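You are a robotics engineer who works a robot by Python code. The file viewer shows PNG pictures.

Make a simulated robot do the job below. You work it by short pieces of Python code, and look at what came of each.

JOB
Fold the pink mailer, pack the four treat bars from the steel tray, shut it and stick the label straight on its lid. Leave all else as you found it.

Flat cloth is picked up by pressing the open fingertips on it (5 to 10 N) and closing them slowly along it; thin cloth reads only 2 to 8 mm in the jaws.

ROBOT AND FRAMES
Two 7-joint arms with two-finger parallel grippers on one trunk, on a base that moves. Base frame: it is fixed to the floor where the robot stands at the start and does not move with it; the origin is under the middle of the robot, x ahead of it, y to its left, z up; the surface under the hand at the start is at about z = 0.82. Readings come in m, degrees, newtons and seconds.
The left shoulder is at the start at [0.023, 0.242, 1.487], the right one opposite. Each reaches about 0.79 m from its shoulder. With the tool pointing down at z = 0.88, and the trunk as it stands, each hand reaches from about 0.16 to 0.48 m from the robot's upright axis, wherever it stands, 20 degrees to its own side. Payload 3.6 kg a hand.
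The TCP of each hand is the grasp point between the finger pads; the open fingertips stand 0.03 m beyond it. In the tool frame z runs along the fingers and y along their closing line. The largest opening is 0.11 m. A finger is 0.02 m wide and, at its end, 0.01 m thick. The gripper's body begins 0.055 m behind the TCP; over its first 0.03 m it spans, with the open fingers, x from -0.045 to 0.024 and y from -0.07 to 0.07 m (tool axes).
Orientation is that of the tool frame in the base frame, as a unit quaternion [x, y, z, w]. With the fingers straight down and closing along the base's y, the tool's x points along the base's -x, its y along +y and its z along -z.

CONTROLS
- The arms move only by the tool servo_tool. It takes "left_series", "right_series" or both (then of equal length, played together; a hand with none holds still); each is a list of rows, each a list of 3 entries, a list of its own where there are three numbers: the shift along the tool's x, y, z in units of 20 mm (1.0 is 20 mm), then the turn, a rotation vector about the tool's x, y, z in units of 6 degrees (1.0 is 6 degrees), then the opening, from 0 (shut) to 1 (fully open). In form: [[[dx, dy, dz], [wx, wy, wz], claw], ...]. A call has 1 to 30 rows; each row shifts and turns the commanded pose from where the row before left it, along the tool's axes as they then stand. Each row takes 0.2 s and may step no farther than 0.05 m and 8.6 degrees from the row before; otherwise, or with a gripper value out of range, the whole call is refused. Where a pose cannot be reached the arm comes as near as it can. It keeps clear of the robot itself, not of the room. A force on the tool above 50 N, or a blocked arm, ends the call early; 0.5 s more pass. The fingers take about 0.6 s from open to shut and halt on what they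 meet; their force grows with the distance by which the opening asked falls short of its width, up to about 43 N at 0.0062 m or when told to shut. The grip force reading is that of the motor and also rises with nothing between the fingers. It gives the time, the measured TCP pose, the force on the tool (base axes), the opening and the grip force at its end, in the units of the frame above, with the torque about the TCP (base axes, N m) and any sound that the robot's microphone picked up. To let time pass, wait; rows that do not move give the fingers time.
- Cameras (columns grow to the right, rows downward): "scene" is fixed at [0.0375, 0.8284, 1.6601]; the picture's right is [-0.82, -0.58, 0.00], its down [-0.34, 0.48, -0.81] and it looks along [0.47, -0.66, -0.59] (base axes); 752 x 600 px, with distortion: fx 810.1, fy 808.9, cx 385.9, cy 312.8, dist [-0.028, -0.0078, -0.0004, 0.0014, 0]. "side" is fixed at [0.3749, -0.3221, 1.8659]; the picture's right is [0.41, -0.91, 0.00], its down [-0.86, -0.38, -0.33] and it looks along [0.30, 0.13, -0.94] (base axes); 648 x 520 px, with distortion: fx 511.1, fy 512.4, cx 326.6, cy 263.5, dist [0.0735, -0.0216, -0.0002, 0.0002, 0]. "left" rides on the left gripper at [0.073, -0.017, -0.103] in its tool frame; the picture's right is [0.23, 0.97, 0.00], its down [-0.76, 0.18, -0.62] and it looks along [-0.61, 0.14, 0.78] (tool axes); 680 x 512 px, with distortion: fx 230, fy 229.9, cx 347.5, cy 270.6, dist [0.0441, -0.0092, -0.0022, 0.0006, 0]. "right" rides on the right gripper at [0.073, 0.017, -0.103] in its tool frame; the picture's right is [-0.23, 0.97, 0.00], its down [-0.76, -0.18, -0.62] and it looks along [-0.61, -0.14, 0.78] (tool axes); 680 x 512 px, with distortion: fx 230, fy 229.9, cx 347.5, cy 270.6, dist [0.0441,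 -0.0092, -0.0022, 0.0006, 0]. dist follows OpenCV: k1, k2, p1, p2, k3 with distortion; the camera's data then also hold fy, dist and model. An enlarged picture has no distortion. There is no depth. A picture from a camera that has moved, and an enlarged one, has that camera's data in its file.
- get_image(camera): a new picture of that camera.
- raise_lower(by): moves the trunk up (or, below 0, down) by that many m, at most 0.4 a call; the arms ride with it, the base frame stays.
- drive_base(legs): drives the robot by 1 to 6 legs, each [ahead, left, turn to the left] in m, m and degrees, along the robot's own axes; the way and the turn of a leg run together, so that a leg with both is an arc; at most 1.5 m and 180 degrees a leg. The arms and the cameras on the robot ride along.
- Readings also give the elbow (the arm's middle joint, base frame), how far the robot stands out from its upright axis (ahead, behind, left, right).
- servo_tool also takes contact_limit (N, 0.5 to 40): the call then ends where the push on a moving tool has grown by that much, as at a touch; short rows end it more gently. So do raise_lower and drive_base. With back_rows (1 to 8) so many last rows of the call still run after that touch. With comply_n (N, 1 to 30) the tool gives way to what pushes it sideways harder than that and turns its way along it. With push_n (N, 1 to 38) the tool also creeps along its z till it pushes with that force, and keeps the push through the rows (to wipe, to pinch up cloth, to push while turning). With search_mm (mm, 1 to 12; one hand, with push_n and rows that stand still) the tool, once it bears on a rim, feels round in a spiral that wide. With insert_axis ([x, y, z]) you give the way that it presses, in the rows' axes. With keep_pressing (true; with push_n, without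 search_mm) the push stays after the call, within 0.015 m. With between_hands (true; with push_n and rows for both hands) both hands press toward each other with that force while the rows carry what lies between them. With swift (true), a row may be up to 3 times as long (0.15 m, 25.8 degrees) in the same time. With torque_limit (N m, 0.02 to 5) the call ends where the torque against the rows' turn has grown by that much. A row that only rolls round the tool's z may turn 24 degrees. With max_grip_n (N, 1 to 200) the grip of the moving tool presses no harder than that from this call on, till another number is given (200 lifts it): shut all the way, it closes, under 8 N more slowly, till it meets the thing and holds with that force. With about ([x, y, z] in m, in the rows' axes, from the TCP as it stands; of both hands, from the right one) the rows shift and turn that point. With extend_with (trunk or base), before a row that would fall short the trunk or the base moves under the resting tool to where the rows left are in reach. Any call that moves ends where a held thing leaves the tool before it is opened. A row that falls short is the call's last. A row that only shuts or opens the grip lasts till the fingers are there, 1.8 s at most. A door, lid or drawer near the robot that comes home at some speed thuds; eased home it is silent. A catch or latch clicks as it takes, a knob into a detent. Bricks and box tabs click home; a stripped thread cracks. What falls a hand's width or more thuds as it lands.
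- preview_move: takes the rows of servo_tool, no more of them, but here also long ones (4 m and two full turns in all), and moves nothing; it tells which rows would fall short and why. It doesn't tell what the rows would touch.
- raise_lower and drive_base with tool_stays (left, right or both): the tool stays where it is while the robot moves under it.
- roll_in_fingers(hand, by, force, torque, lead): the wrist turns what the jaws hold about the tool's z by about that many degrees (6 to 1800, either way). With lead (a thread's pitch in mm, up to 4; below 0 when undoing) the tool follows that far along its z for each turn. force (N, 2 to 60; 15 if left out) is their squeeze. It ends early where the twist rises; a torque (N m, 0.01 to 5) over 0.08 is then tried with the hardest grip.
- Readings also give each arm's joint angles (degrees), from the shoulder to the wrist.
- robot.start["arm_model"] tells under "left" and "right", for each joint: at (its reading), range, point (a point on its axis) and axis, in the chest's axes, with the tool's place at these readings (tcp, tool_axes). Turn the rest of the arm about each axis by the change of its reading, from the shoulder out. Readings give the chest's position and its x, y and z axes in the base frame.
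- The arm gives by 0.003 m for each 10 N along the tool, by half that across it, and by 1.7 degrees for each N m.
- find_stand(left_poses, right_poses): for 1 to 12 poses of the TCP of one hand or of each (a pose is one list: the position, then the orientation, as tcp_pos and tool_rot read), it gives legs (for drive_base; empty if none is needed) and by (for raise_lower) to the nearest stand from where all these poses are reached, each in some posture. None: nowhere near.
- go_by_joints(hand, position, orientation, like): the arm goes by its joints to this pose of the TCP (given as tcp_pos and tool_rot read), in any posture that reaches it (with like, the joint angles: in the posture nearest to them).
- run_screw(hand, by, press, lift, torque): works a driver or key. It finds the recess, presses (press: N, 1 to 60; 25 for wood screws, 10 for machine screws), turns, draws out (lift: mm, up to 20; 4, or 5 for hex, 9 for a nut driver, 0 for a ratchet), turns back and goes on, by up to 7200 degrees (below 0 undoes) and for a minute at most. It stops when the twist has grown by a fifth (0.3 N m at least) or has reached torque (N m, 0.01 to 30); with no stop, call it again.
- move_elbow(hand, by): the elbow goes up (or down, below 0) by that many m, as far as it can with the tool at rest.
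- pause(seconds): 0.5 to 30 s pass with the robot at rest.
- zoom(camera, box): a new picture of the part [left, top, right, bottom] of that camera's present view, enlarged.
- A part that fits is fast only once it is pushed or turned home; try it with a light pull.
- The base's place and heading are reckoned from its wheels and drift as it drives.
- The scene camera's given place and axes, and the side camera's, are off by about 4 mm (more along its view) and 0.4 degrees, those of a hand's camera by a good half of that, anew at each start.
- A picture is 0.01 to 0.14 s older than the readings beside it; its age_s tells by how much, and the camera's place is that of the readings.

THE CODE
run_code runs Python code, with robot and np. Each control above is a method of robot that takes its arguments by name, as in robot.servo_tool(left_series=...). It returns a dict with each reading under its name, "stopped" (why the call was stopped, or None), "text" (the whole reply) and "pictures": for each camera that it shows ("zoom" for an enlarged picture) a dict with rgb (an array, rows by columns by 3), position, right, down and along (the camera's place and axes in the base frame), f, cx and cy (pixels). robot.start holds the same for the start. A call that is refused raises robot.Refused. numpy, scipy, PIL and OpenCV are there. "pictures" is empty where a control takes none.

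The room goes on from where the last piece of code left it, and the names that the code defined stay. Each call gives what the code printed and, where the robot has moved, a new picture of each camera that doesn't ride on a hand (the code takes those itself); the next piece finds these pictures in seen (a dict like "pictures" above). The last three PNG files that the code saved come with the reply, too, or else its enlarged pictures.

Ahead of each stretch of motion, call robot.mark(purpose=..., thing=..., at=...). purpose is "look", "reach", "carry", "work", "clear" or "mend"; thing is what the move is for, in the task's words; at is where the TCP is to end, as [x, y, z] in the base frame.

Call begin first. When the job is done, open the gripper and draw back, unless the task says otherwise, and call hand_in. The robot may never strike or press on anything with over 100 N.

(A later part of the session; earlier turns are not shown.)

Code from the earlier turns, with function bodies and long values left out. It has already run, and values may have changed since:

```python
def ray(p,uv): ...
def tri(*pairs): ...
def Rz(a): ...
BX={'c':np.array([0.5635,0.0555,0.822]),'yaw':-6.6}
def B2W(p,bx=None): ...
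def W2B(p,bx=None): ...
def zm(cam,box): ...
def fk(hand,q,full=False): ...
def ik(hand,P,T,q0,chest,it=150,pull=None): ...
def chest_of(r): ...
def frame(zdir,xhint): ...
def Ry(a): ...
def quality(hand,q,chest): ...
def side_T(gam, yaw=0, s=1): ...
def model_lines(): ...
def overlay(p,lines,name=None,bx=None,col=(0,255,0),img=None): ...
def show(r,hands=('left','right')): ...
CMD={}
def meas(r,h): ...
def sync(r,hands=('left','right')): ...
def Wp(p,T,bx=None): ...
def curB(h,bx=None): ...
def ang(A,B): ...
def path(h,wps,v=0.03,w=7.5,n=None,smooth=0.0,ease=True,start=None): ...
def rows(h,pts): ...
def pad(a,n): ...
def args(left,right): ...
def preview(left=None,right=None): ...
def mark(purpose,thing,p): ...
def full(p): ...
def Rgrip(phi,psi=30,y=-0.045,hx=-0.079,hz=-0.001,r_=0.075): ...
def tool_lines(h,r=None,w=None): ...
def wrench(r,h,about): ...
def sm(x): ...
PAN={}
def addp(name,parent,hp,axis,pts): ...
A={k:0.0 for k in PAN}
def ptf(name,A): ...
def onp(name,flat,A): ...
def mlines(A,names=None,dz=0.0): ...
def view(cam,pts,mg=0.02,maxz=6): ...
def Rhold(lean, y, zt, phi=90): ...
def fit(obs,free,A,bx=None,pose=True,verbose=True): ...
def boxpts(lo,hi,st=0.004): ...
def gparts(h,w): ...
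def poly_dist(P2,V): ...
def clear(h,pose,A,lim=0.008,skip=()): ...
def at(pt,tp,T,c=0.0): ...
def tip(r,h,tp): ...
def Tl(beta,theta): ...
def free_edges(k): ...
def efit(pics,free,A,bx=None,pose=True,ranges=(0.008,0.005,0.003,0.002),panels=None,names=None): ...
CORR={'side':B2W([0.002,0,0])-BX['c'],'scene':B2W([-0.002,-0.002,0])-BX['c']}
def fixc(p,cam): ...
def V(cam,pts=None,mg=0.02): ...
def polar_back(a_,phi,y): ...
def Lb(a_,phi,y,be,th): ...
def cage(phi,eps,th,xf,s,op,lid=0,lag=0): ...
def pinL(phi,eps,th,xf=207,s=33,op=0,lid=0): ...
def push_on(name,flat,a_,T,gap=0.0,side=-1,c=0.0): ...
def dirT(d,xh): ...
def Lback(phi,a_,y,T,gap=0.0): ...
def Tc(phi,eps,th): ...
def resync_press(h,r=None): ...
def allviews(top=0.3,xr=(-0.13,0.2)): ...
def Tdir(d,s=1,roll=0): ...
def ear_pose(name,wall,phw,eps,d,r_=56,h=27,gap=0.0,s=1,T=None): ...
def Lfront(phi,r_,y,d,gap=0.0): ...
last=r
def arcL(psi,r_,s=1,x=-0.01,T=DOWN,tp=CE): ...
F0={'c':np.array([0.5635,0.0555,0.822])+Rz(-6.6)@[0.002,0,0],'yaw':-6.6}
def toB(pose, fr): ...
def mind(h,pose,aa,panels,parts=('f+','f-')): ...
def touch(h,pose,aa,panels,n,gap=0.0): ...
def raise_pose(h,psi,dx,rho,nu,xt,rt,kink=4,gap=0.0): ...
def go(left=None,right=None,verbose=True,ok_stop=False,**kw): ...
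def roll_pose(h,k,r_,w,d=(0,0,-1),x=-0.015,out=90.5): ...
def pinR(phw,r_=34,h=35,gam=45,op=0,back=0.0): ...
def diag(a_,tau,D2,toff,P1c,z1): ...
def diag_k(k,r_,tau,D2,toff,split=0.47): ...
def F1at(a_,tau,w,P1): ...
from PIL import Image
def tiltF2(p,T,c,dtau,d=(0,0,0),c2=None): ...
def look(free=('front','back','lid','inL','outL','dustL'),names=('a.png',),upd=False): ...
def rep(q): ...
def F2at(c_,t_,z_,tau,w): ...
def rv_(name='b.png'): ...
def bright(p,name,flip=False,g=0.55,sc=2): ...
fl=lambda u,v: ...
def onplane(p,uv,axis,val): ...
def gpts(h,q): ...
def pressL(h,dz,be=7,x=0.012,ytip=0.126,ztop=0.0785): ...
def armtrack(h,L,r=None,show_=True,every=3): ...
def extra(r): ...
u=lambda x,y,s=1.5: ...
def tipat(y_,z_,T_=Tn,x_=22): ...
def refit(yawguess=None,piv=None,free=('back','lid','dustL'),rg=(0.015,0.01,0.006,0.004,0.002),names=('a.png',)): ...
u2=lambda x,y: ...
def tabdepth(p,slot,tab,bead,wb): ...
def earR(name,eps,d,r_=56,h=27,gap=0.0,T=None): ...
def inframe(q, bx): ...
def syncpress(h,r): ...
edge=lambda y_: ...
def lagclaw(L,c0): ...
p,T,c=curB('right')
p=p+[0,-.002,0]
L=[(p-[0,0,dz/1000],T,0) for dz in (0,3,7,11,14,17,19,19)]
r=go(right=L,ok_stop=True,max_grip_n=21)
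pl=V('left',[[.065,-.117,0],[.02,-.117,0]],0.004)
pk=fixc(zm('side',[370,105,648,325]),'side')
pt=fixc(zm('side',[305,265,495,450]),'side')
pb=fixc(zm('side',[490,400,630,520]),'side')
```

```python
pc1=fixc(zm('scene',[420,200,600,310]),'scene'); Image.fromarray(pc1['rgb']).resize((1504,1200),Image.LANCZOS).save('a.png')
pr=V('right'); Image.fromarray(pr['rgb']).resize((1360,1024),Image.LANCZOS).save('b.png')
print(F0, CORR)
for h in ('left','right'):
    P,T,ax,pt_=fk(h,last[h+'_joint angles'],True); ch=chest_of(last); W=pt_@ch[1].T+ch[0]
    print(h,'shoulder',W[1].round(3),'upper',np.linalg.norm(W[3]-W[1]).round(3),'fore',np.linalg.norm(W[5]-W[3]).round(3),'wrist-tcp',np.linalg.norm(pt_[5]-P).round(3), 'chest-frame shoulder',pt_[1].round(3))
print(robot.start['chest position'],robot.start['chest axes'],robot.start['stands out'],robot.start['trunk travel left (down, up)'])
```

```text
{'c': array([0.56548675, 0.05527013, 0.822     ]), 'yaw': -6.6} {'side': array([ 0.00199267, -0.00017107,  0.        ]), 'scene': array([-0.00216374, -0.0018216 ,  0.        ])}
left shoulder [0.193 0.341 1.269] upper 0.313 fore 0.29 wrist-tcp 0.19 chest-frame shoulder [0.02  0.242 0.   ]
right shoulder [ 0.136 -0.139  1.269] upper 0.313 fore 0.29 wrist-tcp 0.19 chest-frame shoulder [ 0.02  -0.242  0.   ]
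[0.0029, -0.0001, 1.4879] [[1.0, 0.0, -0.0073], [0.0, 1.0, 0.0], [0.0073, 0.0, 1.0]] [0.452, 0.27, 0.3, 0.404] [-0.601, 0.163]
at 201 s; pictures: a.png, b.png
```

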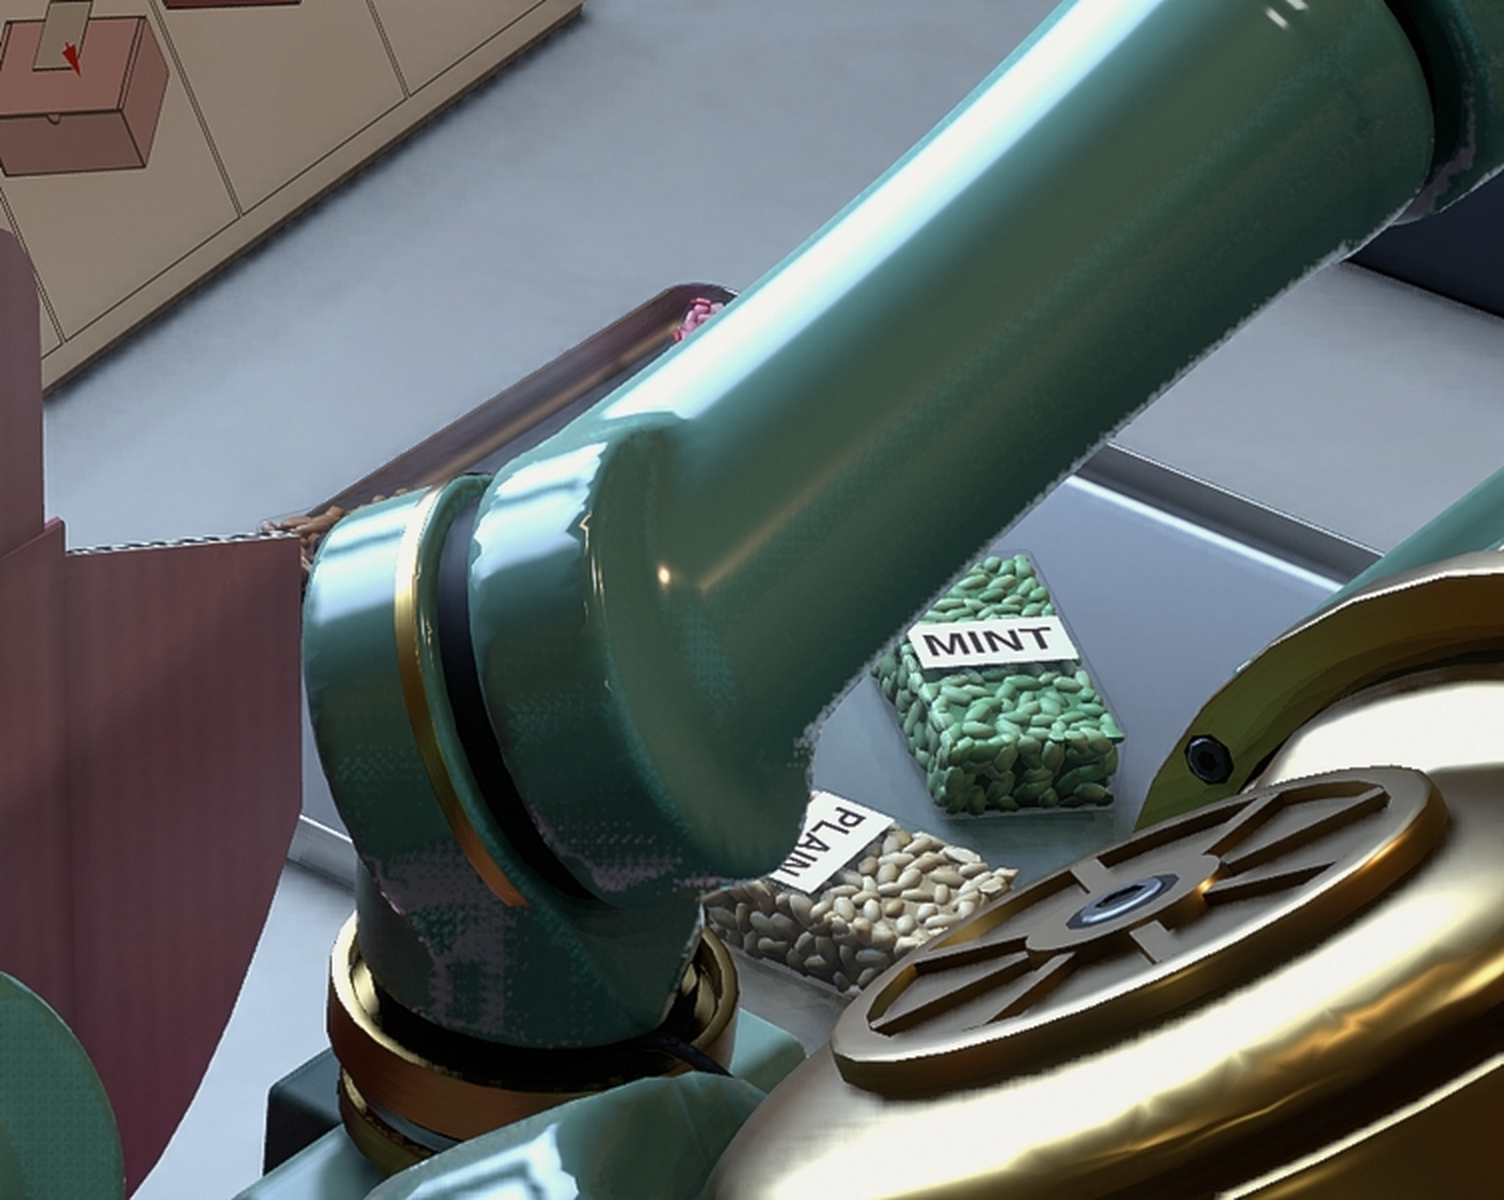

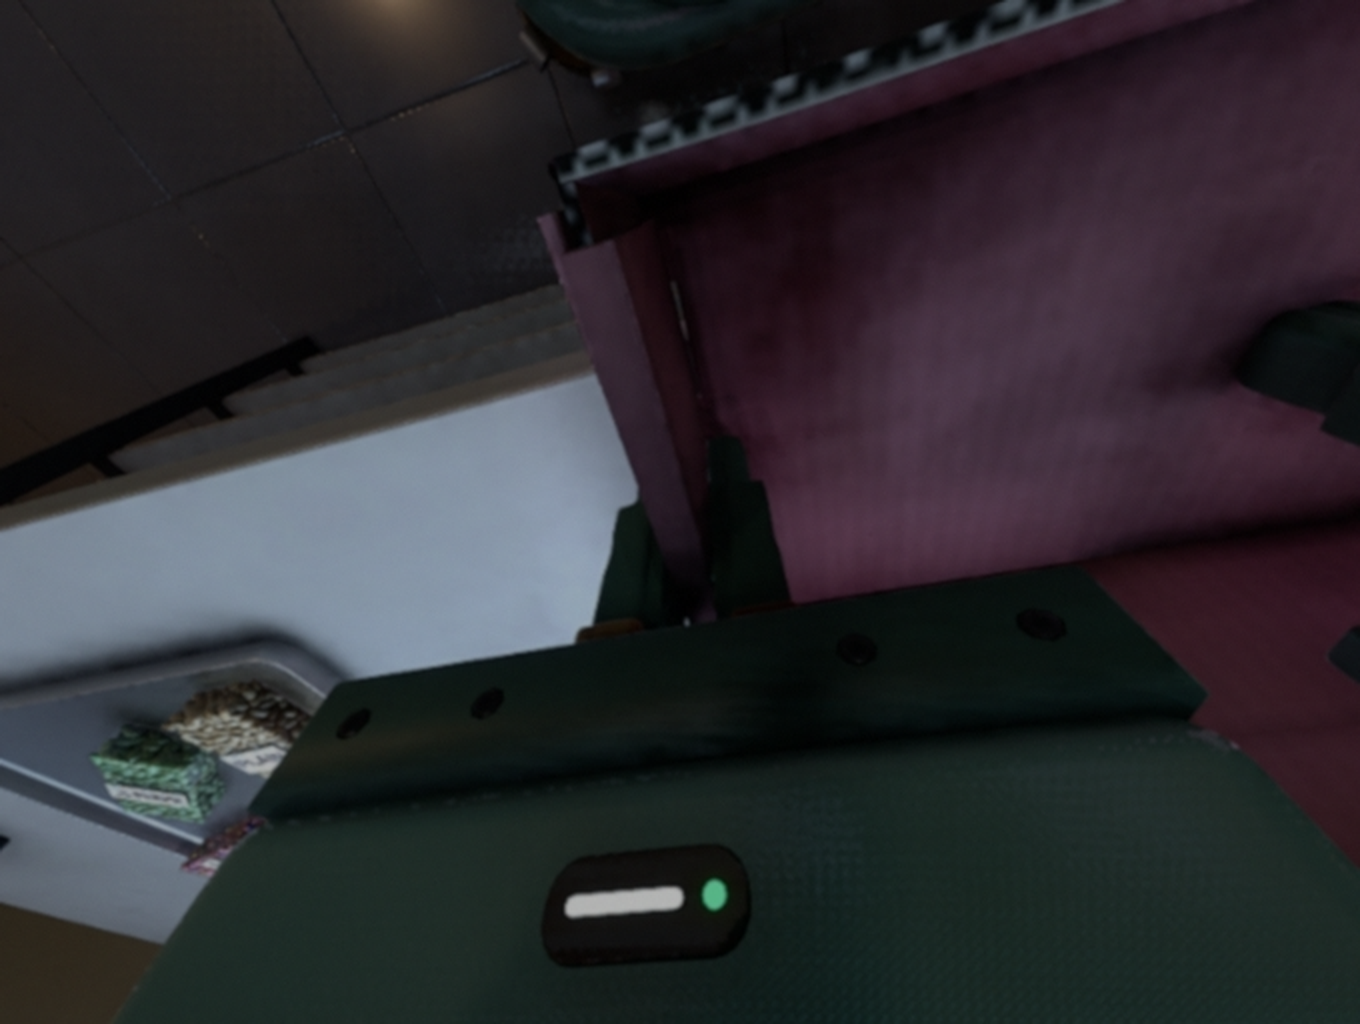

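```python
for a_,b_ in [((640,565),(905,619)),((679,672),(1058,617)),((630,686),(1080,657)),((592,580),(922,668))]:
    print(tri((pt,u2(*a_)),(pc1,u2(*b_))))
zt=0.8485
def onzW(p,uv,zz):
    o_,d_=ray(p,uv); return o_+d_*(zz-o_[2])/d_[2]
for uv in [(925,815),(1113,812)]: print('bottom',onzW(pc1,u2(*uv),0.822).round(4))
```

```text
(array([ 0.56538195, -0.39285763,  0.84460131]), [0.0008484061242502262, 0.0008484061242502666])
(array([ 0.53825294, -0.41839132,  0.84151582]), [0.0001510338350967582, 0.00015103383509689305])
(array([ 0.52656276, -0.40469659,  0.84222378]), [0.0001824855913234321, 0.0001824855913232499])
(array([ 0.55414401, -0.37961111,  0.84246763]), [0.0008700812550137378, 0.0008700812550136352])
bottom [ 0.5377 -0.3553  0.822 ]
bottom [ 0.504  -0.3806  0.822 ]
at 201 s; pictures: none, as the robot has not moved
```

```python
bars_px={'PLAIN':[(372,404),(475,456),(378,657),(275,606)],'MINT':[(720,535),(761,648),(545,715),(504,606)],'CHIPS':[(669,157),(740,244),(575,362),(503,278)],'SPRINKLES':[(820,362),(1044,402),(1030,510),(806,468)]}
BARS={}
for k,v in bars_px.items():
    P=np.array([onzW(pt,u2(*uv),0.8435) for uv in v]); e=[P[(i+1)%4]-P[i] for i in range(4)]; l=[np.linalg.norm(x) for x in e]
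    ax=(e[0]-e[2]) if l[0]>l[1] else (e[1]-e[3]); ang_=(np.degrees(np.arctan2(ax[1],ax[0]))+90)%180-90
    BARS[k]=(P.mean(0),ang_); print(k,P.mean(0).round(4),'F0',(W2B(P.mean(0),F0)*1000).round(0),'yaw',round(ang_,1),np.round(l,4))
for uv in [(490,50),(1112,405),(812,1003),(158,605)]: print('tray',(W2B(onzW(pt,u2(*uv),0.836),F0)*1000).round(0))
for zz in (0.87,0.89,0.91):
    P=np.array([onzW(pb,u2(*uv),zz) for uv in [(551,280),(904,475),(698,1016),(335,804)]]); print(zz,(W2B(P,F0)*1000).round(0).tolist(),[round(np.linalg.norm(P[(i+1)%4]-P[i])*1000,1) for i in range(4)])
print('disp bottom',[(W2B(onzW(pb,u2(*uv),0.8203),F0)*1000).round(0).tolist() for uv in [(372,130),(186,578)]],'table right edge',[(W2B(onzW(pb,u2(*uv),0.8203),F0)*1000).round(0).tolist() for uv in [(1296,475),(1085,1040)]])
for zz in (0.87,0.88,0.89,0.90): print('disp top',zz,[(W2B(onzW(pb,u2(*uv),zz),F0)*1000).round(0).tolist() for uv in [(503,112),(302,585),(1042,408),(862,900)]])
```

```text
PLAIN [ 0.5403 -0.3036  0.8435] F0 [  16. -359.   22.] yaw -2.6 [0.0405 0.078  0.0395 0.0788]
MINT [ 0.546  -0.398   0.8435] F0 [  33. -452.   22.] yaw -48.8 [0.0406 0.0787 0.0391 0.0801]
CHIPS [ 0.6657 -0.3471  0.8435] F0 [ 146. -388.   22.] yaw -30.4 [0.0406 0.0751 0.0394 0.0768]
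SPRINKLES [ 0.6497 -0.4682  0.8435] F0 [ 144. -510.   22.] yaw -76.6 [0.0799 0.0392 0.079  0.0386]
tray [ 194. -308.   14.]
tray [ 190. -564.   14.]
tray [ -45. -563.   14.]
tray [ -44. -307.   14.]
0.87 [[81.0, -731.0, 48.0], [82.0, -809.0, 48.0], [-34.0, -810.0, 48.0], [-35.0, -732.0, 48.0]] [np.float64(77.9), np.float64(116.9), np.float64(78.1), np.float64(116.5)]
0.89 [[77.0, -724.0, 68.0], [78.0, -800.0, 68.0], [-37.0, -802.0, 68.0], [-37.0, -726.0, 68.0]] [np.float64(76.3), np.float64(114.5), np.float64(76.5), np.float64(114.1)]
0.91 [[72.0, -717.0, 88.0], [73.0, -792.0, 88.0], [-39.0, -794.0, 88.0], [-40.0, -719.0, 88.0]] [np.float64(74.8), np.float64(112.2), np.float64(74.9), np.float64(111.8)]
disp bottom [[102.0, -701.0, -2.0], [-5.0, -703.0, -2.0]] table right edge [[137.0, -903.0, -2.0], [8.0, -903.0, -2.0]]
disp top 0.87 [[108.0, -709.0, 48.0], [-1.0, -710.0, 48.0], [109.0, -829.0, 48.0], [2.0, -831.0, 48.0]]
disp top 0.88 [[105.0, -706.0, 58.0], [-2.0, -707.0, 58.0], [107.0, -824.0, 58.0], [1.0, -826.0, 58.0]]
disp top 0.89 [[103.0, -703.0, 68.0], [-3.0, -704.0, 68.0], [104.0, -820.0, 68.0], [-1.0, -822.0, 68.0]]
disp top 0.9 [[100.0, -699.0, 78.0], [-5.0, -700.0, 78.0], [102.0, -816.0, 78.0], [-2.0, -818.0, 78.0]]
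at 201 s; pictures: none, as the robot has not moved
```

```python
A.update(topR=87,inR=93,feR=90,beR=90)
refit(free=('front','back','lid','dustL','dustR','tuck'),rg=(0.008,0.005,0.003,0.002),names=('a.png',))
def flap_pose(h,phi,lid,gam=15,s=118,d=33,op=0,back=0,A0=None):
    sg=1 if h=='left' else -1; N='dustL' if sg>0 else 'dustR'
    aa=dict(A0 or A); aa.update({N:phi,'lid':lid}); R_,t_=ptf(N,aa); g=np.radians(gam)
    zt=R_@np.array([-np.cos(g),-sg*np.sin(g),0]); xh=R_@np.array([-np.sin(g),sg*np.cos(g),0])
    return at(onp(N,(152.5+s,sg*(112.5+d)),aa)-zt*back/1000,[0,0,.03],frame(zt,xh),op/110),aa
def vchest(dx,dy,dz=0):
    cp,cR=chest_of(last); return cp+Rz(F0['yaw'])@np.array([dx,dy,0])+[0,0,dz],cR
def vtrack(h,L,bx,ch,q0,every=1,quiet=False):
    q=np.array(q0,float); out=[]
    for i,(p,T,c) in enumerate(L):
        q,e=ik(h,B2W(p,bx),Rz(bx['yaw'])@T,q,ch); m,col,el=quality(h,q,ch); out.append((q,e,m,col))
        if not quiet and (i%every==0 or i==len(L)-1): print(' ',i,q.round(0),'err',round(e*1000,1),'margin',round(m),'body',round(col*1000),'elbow',(W2B(el,bx)*1000).round(0))
    return out
BN={'c':B2W([0.05,-0.11,0],F0),'yaw':-6.6}; chN=vchest(0.05,-0.13)
for tk in (0,45):
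  print('tuck',tk)
  for h in ('left','right'):
    L=[flap_pose(h,ph,ld,A0=dict(A,tuck=tk,dustL=ph,dustR=ph)) for ph,ld in [(0 if h=='right' else 48,0),(50,0),(75,0),(97,0),(97,25),(97,50)]]
    print(h,[{k:v for k,v in clear(h,q_,aa,0.012).items() if 'dust' not in k} for q_,aa in L])
    if tk==0: vtrack(h,[q_ for q_,_ in L],BN,chN,last[h+'_joint angles'])
```

```text
shift [ 0.3 -2.1] dyaw 0.1 {'front': 86.2, 'back': 85.2, 'lid': 0.8, 'dustL': 48.5, 'dustR': 0.2, 'tuck': -0.1} n 347 med 0.36
{'c': array([0.49102178, 0.09174446, 0.822     ]), 'yaw': np.float64(-8.77800814623565)}
tuck 0
left [{}, {}, {}, {'body/tuck': np.float64(7.1)}, {'body/tuck': np.float64(7.1)}, {'body/tuck': np.float64(7.1)}]
  0 [  77.   37.  -72.   93.  110. -104.   45.] err 0.1 margin 51 body 301 elbow [-147.  385.  374.]
  1 [  77.   37.  -72.   94.  109. -104.   47.] err 0.1 margin 50 body 299 elbow [-146.  385.  375.]
  2 [  81.   35.  -79.   97.  106. -105.   80.] err 0.1 margin 47 body 282 elbow [-136.  374.  389.]
  3 [  86.   30.  -84.   96.  107. -108.  107.] err 0.0 margin 48 body 270 elbow [-121.  351.  405.]
  4 [  78.   38.  -92.  125.   72. -108.  131.] err 0.0 margin 19 body 160 elbow [-149.  388.  372.]
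  5 [  63.   36. -106.  131.   30. -120.  150.] err 0.1 margin 13 body 78 elbow [-179.  383.  300.]
right [{}, {}, {}, {'body/tuck': np.float64(7.1)}, {'body/tuck': np.float64(7.1)}, {'body/tuck': np.float64(7.1)}]
  0 [  84.   27.  -80.   71.  125. -103.  -15.] err 0.0 margin 39 body 292 elbow [-117. -378.  397.]
  1 [ 90.  32. -91.  92. 112. -90.  47.] err 0.1 margin 52 body 287 elbow [-125. -404.  424.]
  2 [ 95.  28. -97.  94. 109. -91.  79.] err 0.1 margin 50 body 268 elbow [-116. -385.  443.]
  3 [  98.   22. -102.   92.  111.  -93.  106.] err 0.0 margin 45 body 256 elbow [-105. -355.  461.]
  4 [  98.   26. -112.  121.   75.  -95.  142.] err 0.1 margin 23 body 148 elbow [-111. -373.  452.]
  5 [  76.   23. -119.  126.   46. -128.  169.] err 0.1 margin 3 body 61 elbow [-127. -361.  339.]
tuck 45
left [{'body/tuck': np.float64(10.9)}, {'body/tuck': np.float64(10.1)}, {'f-/tuck': np.float64(2.8), 'body/tuck': np.float64(2.3)}, {'f+/tuck': np.float64(2.0), 'f-/tuck': np.float64(0.0), 'body/tuck': np.float64(0.0)}, {'f+/tuck': np.float64(2.0), 'f-/tuck': np.float64(0.0), 'body/tuck': np.float64(0.0)}, {'f+/tuck': np.float64(2.0), 'f-/tuck': np.float64(0.0), 'body/tuck': np.float64(0.0)}]
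right [{}, {'body/tuck': np.float64(10.1)}, {'f+/tuck': np.float64(2.8), 'body/tuck': np.float64(2.3)}, {'f+/tuck': np.float64(0.0), 'f-/tuck': np.float64(2.0), 'body/tuck': np.float64(0.0)}, {'f+/tuck': np.float64(0.0), 'f-/tuck': np.float64(2.0), 'body/tuck': np.float64(0.0)}, {'f+/tuck': np.float64(0.0), 'f-/tuck': np.float64(2.0), 'body/tuck': np.float64(0.0)}]
at 201 s; pictures: a.png
```

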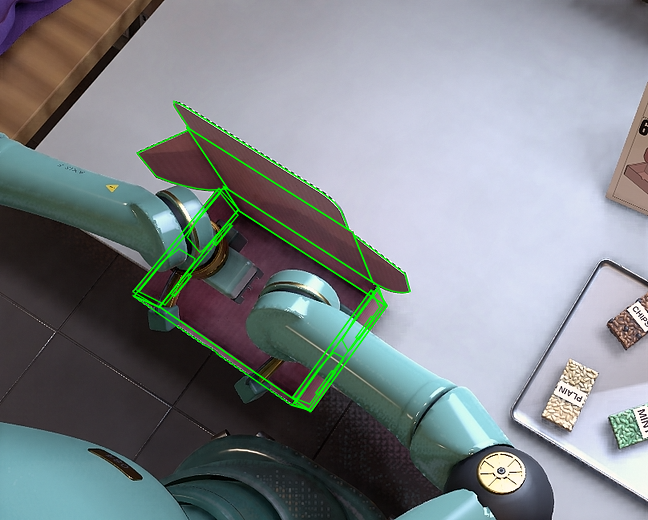

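```python
pR,TR0,_=curB('right'); Pm,Tm=meas(last,'right'); pmR=W2B(Pm); print(pR*1000,pmR*1000)
pL,TL0,_=curB('left'); print(pL*1000)
qrel=(np.array([pR[0],-0.1205,pmR[2]-0.0003]),TR0,0)
B1={'c':B2W([0.012,-0.015,0],F0),'yaw':-6.6}
Rs=[(pR+(qrel[0]-pR)*f_,TR0,0) for f_ in (0.3,0.7,1,1)]
n=8; f=np.arange(1,n+1)/n; f=f*f*(3-2*f); p0W=B2W(qrel[0]); p1W=B2W(qrel[0],B1); bxs=[BX]*4
for fi in f:
    yw=BX['yaw']+(B1['yaw']-BX['yaw'])*fi; pv=p0W+(p1W-p0W)*fi; bx={'c':pv-Rz(yw)@qrel[0],'yaw':yw}; Rs.append(inframe(qrel,bx)); bxs.append(bx)
qs=inframe((np.array([-0.02,0.25,0.19]),Tdir([0.05,-0.12,-1]),0.25),B1)
Ls=[(pL+[0,0,.008],TL0,0),(pL+[0,0,.028],TL0,0),(pL+[0,0,.058],TL0,0)]
Ls+=path('left',[(np.array([0.0,.062,.122]),TL0,0),(np.array([0.02,.13,.155]),TL0,0.1),qs],n=9,ease=False,start=Ls[-1],smooth=0.5)
def relto(q,bx):
    p,T,c=q; return (W2B(B2W(p),bx),Rz(BX['yaw']-bx['yaw'])@T,c)
for a_,bx in zip(Ls,bxs): q_=relto(a_,bx); print((q_[0]*1000).round(0),clear('left',q_,A,0.012))
preview(left=Ls,right=Rs);
```

```text
[  -8.54107569 -120.23594808   33.93380848] [  -7.25573888 -117.62952319   44.2       ]
[ 0.9965049  55.3384514  24.79511484]
[ 1. 55. 33.] {'f+/table': np.float64(4.2), 'f+/base': np.float64(1.2), 'f-/table': np.float64(4.2), 'f-/base': np.float64(1.2)}
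[ 1. 55. 53.] {}
[ 1. 55. 83.] {}
[  0.  59. 106.] {}
[ -1.  71. 125.] {}
[ -6.  96. 135.] {}
[-13. 123. 146.] {}
[-22. 151. 155.] {}
[-27. 178. 164.] {}
[-29. 205. 173.] {}
[-28. 229. 181.] {}
[-20. 250. 190.] {}
every row is in reach
at 201 s; pictures: scene, side
```

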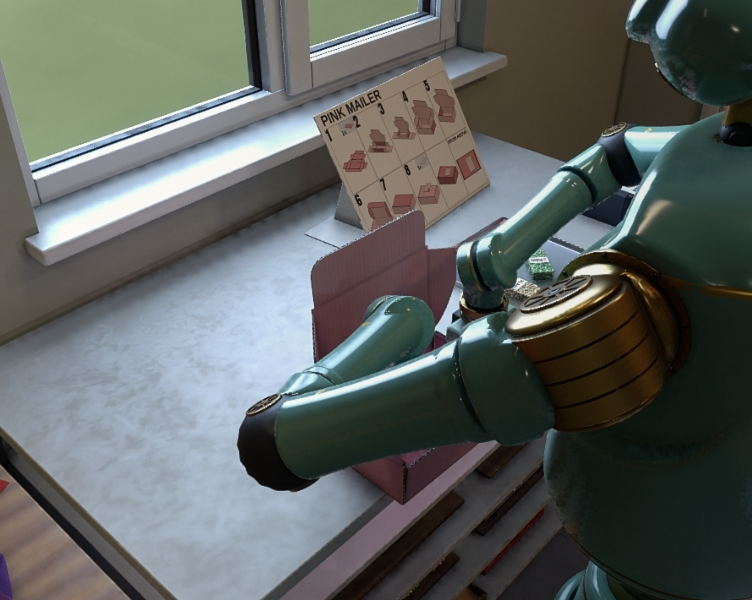

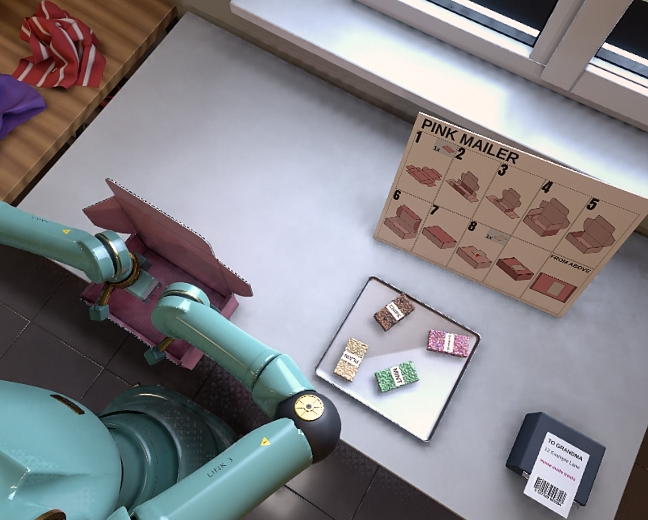

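```python
Rs=[(q_[0]+[0,0,.0005*(i>=2)],q_[1],0) for i,q_ in enumerate(Rs)]
mark('carry','pink mailer: onto the table beside the tray',Rs[-1][0])
r=go(left=Ls,right=Rs); extra(r)
BX.update({'c':B1['c'].copy(),'yaw':B1['yaw']})
refit(free=('front','back','lid','dustL'),names=('a.png','b.png'))
Pm,Tm=meas(r,'right'); print('hand in box',(W2B(Pm)*1000).round(1),np.degrees(np.arctan2(-Tm[1,0],-Tm[0,0]))-BX['yaw'])
BXpre=dict(BX); rpre=r
```

```text
t 203.6 stopped: None
  left B [ 60.8 211.5 189.1] F [-0.46  0.33  0.3 ] M [-0.04  -0.006  0.   ] w 0.027 ff 0.0 q [71.0, 54.0, -73.1, 110.9, 109.9, -102.7, 86.8]
  right B [  89.4 -158.    45. ] F [-0.52  0.73  3.1 ] M [ 0.083 -0.21   0.09 ] w 0.0091 ff 21.2 q [72.0, 28.8, -97.1, 88.8, 94.3, -85.6, 89.1]
  >> left joints allow a turn about the tool's z of: [270.0, -90.0]
  >> right joints allow a turn about the tool's z of: [80.0, -260.0]
  >> stops so far: 1, the hardest at 76 N
['stops so far: 1, the hardest at 76 N']
shift [-0.2  0. ] dyaw 0.45 {'front': 79.7, 'back': 85.1, 'lid': 0.7, 'dustL': 48.2} n 388 med 0.52
{'c': array([0.57546005, 0.03902889, 0.822     ]), 'yaw': np.float64(-6.145332166566838)}
hand in box [  -7.5 -118.6   45. ] -0.2779258021771689
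at 204 s; pictures: scene, side, a.png, b.png
```

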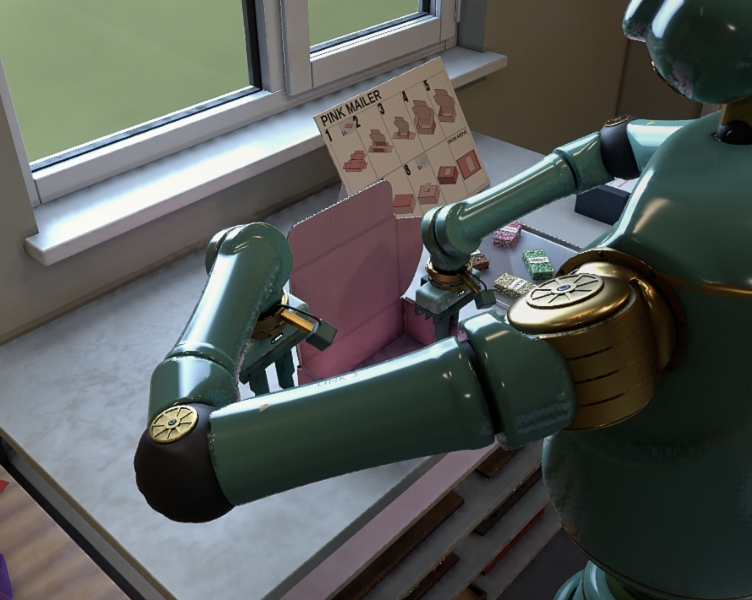

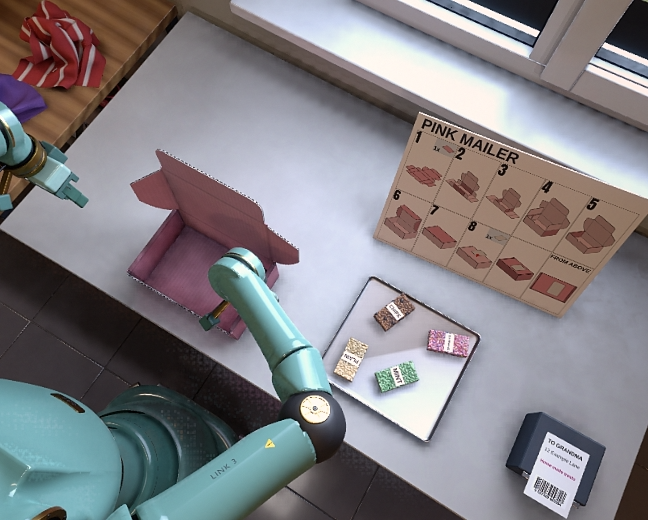

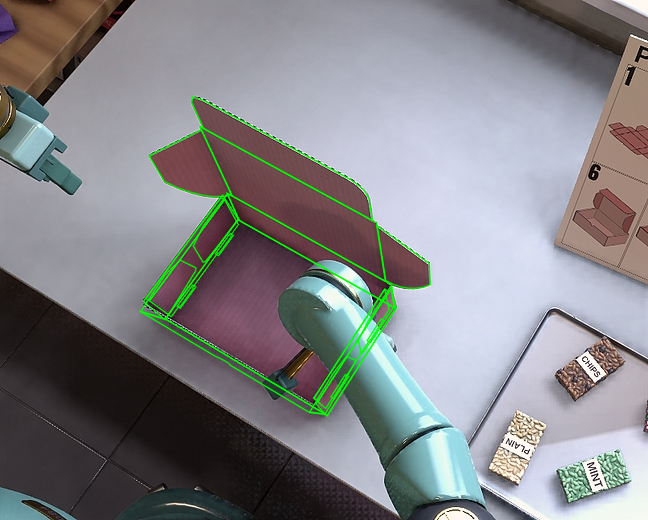

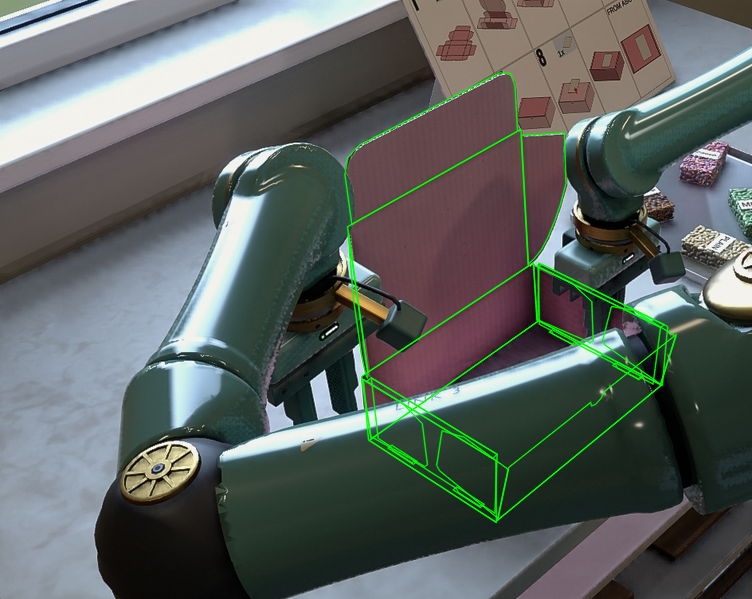

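```python
A['front']=86
PN=[k for k in PAN if k not in ('front','feL','feR','beL','beR')]
def refit(free=('back','lid','dustL'),rg=(0.012,0.008,0.005,0.003,0.002),names=('a.png',),panels=None,top=0.3):
    P=[[-.11,.2,0],[-.11,-.2,0],[.12,-.2,0],[.14,.2,top],[.14,-.2,top],[-.11,.2,.1]]
    ps=V('side',P,0.01); pc=V('scene',P,0.01)
    b,a=efit([ps,pc],list(free),A,ranges=rg,names=list(names),panels=panels or PN); BX.update(b); A.update(a); print(BX); return ps,pc
refit(names=())
Pm,Tm=meas(r,'right'); relH=(W2B(Pm),np.degrees(np.arctan2(-Tm[1,0],-Tm[0,0]))-BX['yaw']); print(relH)
cmdrel={h:(Rz(r['robot x, y, heading'][2]).T@(CMD[h][0]-np.array([*r['robot x, y, heading'][:2],0])),Rz(r['robot x, y, heading'][2]).T@CMD[h][1]) for h in CMD}
mark('carry','pink mailer: beside the tray',qrel[0]+[.05,-.11,0])
r=robot.drive_base(legs=[[0.05,-0.11,0]]); last=r; show(r); extra(r); print(r['robot x, y, heading'],r['chest position'])
xy=np.array([*r['robot x, y, heading'][:2],0]); Rh=Rz(r['robot x, y, heading'][2])
for h in CMD: CMD[h][0]=xy+Rh@cmdrel[h][0]; CMD[h][1]=Rh@cmdrel[h][1]; print(h,((CMD[h][0]-meas(r,h)[0])*1000).round(1))
Pm,Tm=meas(r,'right'); yh=np.degrees(np.arctan2(-Tm[1,0],-Tm[0,0]))-relH[1]; ch_=Pm-Rz(yh)@relH[0]; ch_[2]=0.822
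BH={'c':ch_,'yaw':yh}; print('by hand',BH); BX.update({'c':ch_.copy(),'yaw':yh})
refit(names=('a.png','b.png'));
```

```text
shift [0. 0.] dyaw -0.03 {'back': 85.2, 'lid': 0.6, 'dustL': 48.2} n 356 med 0.26
{'c': array([0.57550087, 0.03903572, 0.822     ]), 'yaw': np.float64(-6.177890717525901)}
(array([-0.00747791, -0.11862939,  0.045     ]), np.float64(-0.24536725121810665))
t 205.2 stopped: None
  left B [ 30.2 139.8 187.1] F [ 0.1   0.01 -0.5 ] M [ 0.01   0.001 -0.02 ] w 0.027 ff 0.1 q [71.0, 53.9, -73.2, 110.9, 109.9, -102.8, 87.1]
  right B [  42.3 -230.7   43.8] F [-0.27  1.58  3.3 ] M [ 0.113 -0.39   0.04 ] w 0.0091 ff 21.3 q [72.0, 28.8, -97.1, 88.8, 94.3, -85.6, 89.2]
['stops so far: 1, the hardest at 76 N']
[0.1533, -0.008, -6.8] [0.1857, -0.0131, 1.2701]
left [-0.8  1.8  2.9]
right [-3.4  2.1  0.6]
by hand {'c': array([ 0.6131348 , -0.07780487,  0.822     ]), 'yaw': np.float64(-6.29233213298146)}
shift [1.2 1.7] dyaw -0.09 {'back': 85.9, 'lid': -0.0, 'dustL': 48.4} n 311 med 0.3
{'c': array([ 0.61452068, -0.07629436,  0.822     ]), 'yaw': np.float64(-6.379051946873561)}
at 205 s; pictures: scene, side, a.png, b.png
```

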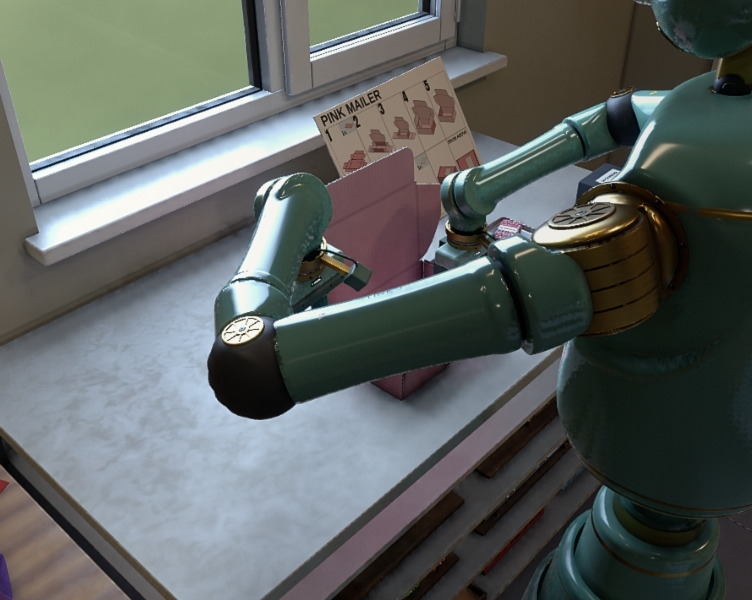

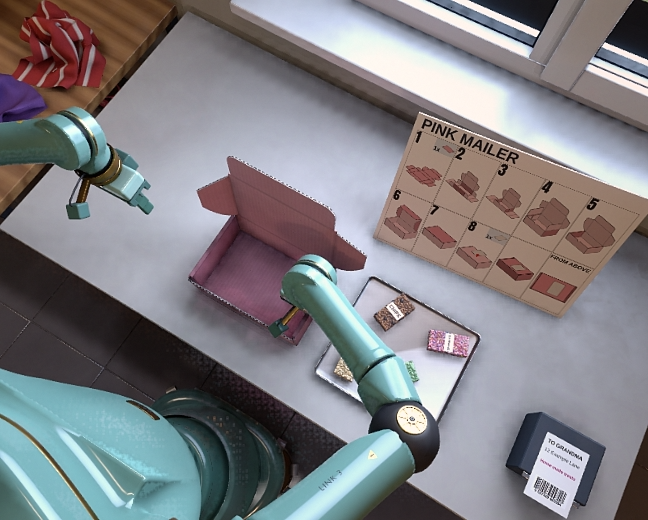

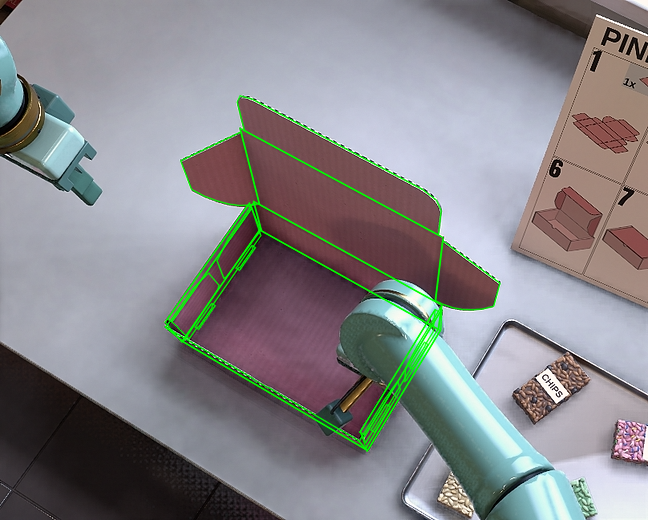

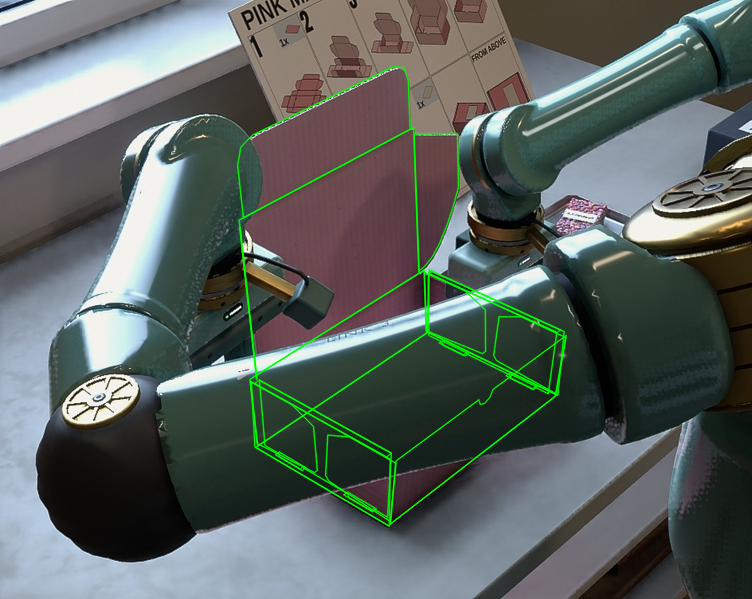

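```python
dW=np.array([-0.001,-0.0012,0])
for k in CORR: CORR[k]=CORR[k]+dW
BX['c']=BX['c']+dW; BARS={k:(v[0]+dW,v[1]) for k,v in BARS.items()}; F0['c']=F0['c']+dW
Pm,Tm=meas(last,'right'); CMD['right'][0]=Pm+np.array([0,0,-0.0008]); CMD['right'][1]=CMD['right'][1]
sync(last,('left',))
def Tyaw(y_): return Rz(y_)@Tdir([0,0,-1])
def barpose(k,z_,op,off=0):
    P,yw=BARS[k]; yb=yw-BX['yaw']; p=W2B(P)+Rz(yb)@np.array([off/1000,0,0]); p[2]=z_/1000
    return (p,Tyaw(yb),op/110)
for k in BARS: print(k,(barpose(k,35,0)[0]*1000).round(0),round(BARS[k][1]-BX['yaw'],1))
p,T,c=curB('right'); g=barpose('PLAIN',35,54)
wp=[(p+[0,0,.066],T,30/110),(np.array([-.022,-.17,.125]),T,45/110),barpose('PLAIN',105,54),barpose('PLAIN',55,54),g]
R1=[(p,T,30/110),(p+[0,0,.002],T,30/110)]; R1+=path('right',wp,v=0.03,w=8,smooth=0.5,start=R1[-1])
for q_ in R1: print((q_[0]*1000).round(0),round(q_[2]*110),clear('right',q_,A,0.008))
preview(right=R1);
```

```text
PLAIN [ -49. -234.   35.] 3.8
MINT [ -32. -327.   35.] -42.5
CHIPS [  81. -263.   35.] -24.0
SPRINKLES [  79. -386.   35.] -70.3
[  -8. -119.   43.] 30 {}
[  -8. -119.   45.] 30 {}
[  -8. -119.   60.] 30 {}
[  -8. -119.   89.] 30 {}
[ -10. -128.  111.] 32 {'f+/topR': np.float64(7.7), 'f+/inR': np.float64(7.9)}
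[ -17. -154.  120.] 40 {}
[ -26. -180.  122.] 46 {}
[ -37. -206.  114.] 50 {}
[ -46. -229.  104.] 54 {}
[ -49. -234.   79.] 54 {}
[ -49. -234.   50.] 54 {}
[ -49. -234.   35.] 54 {'f+/table': np.float64(6.5), 'f-/table': np.float64(6.5)}
every row is in reach
at 205 s; pictures: scene, side
```

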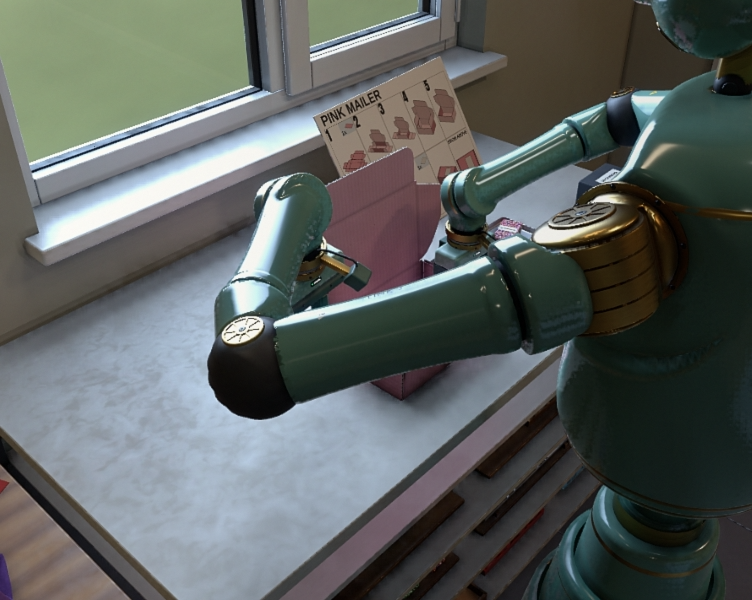

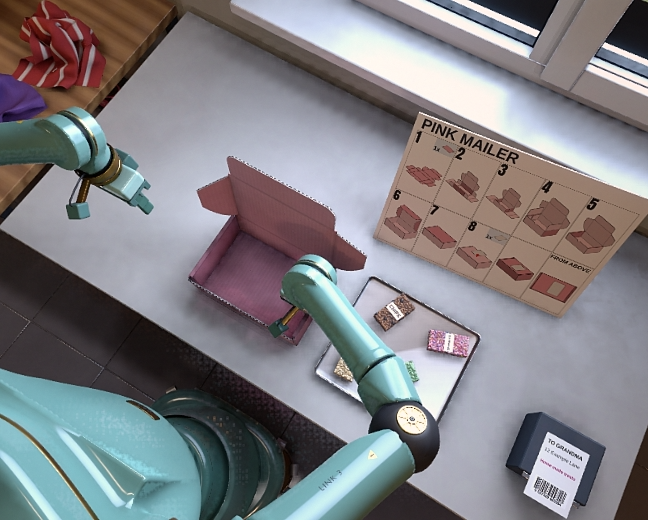

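```python
wp=[(p+[0,0,.078],T,30/110),(np.array([-.022,-.17,.13]),T,45/110),barpose('PLAIN',108,54),barpose('PLAIN',70,54)]
R1=[(p,T,30/110),(p+[0,0,.002],T,30/110)]; R1+=path('right',wp,v=0.03,w=8,smooth=0.5,start=R1[-1])
mark('reach','treat bar PLAIN',g[0])
r=go(right=R1,max_grip_n=12); extra(r)
def barlines(k,c=None,yw=None,top=0.0215):
    if c is None: c=W2B(BARS[k][0]); yw=BARS[k][1]-BX['yaw']
    Q_=np.array([[1,1,0],[1,-1,0],[-1,-1,0],[-1,1,0],[1,1,0]])*[.0392,.0197,0]@Rz(yw).T+[c[0],c[1],top]
    return [Q_,Q_-[0,0,.022]]
pr=fixc(zm('right',[120,60,560,390]),'right'); im=overlay(pr,sum([barlines(k) for k in BARS],[])); Image.fromarray(im).resize((1360,1026),Image.LANCZOS).save('b.png')
refit(names=('a.png',));
```

```text
t 208.9 stopped: None
  left B [-21.2 251.2 186.7] F [ 0.17 -0.59  1.3 ] M [-0.021  0.008  0.02 ] w 0.027 ff 0.0 q [71.0, 53.9, -73.2, 110.9, 109.9, -102.8, 87.1]
  right B [ -49.5 -232.8   71.8] F [ 0.18 -0.68  0.4 ] M [ 0.013 -0.029  0.01 ] w 0.054 ff 0.0 q [72.3, 51.4, -95.9, 106.1, 93.7, -85.1, 79.6]
  >> right joints allow a turn about the tool's z of: [90.0, -250.0]
  >> stops so far: 1, the hardest at 76 N
['stops so far: 1, the hardest at 76 N']
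shift [-0.2 -0.2] dyaw 0.06 {'back': 85.8, 'lid': 0.1, 'dustL': 48.3} n 351 med 0.45
{'c': array([ 0.61329689, -0.07763602,  0.822     ]), 'yaw': np.float64(-6.319387394578179)}
at 209 s; pictures: scene, side, b.png, a.png
```

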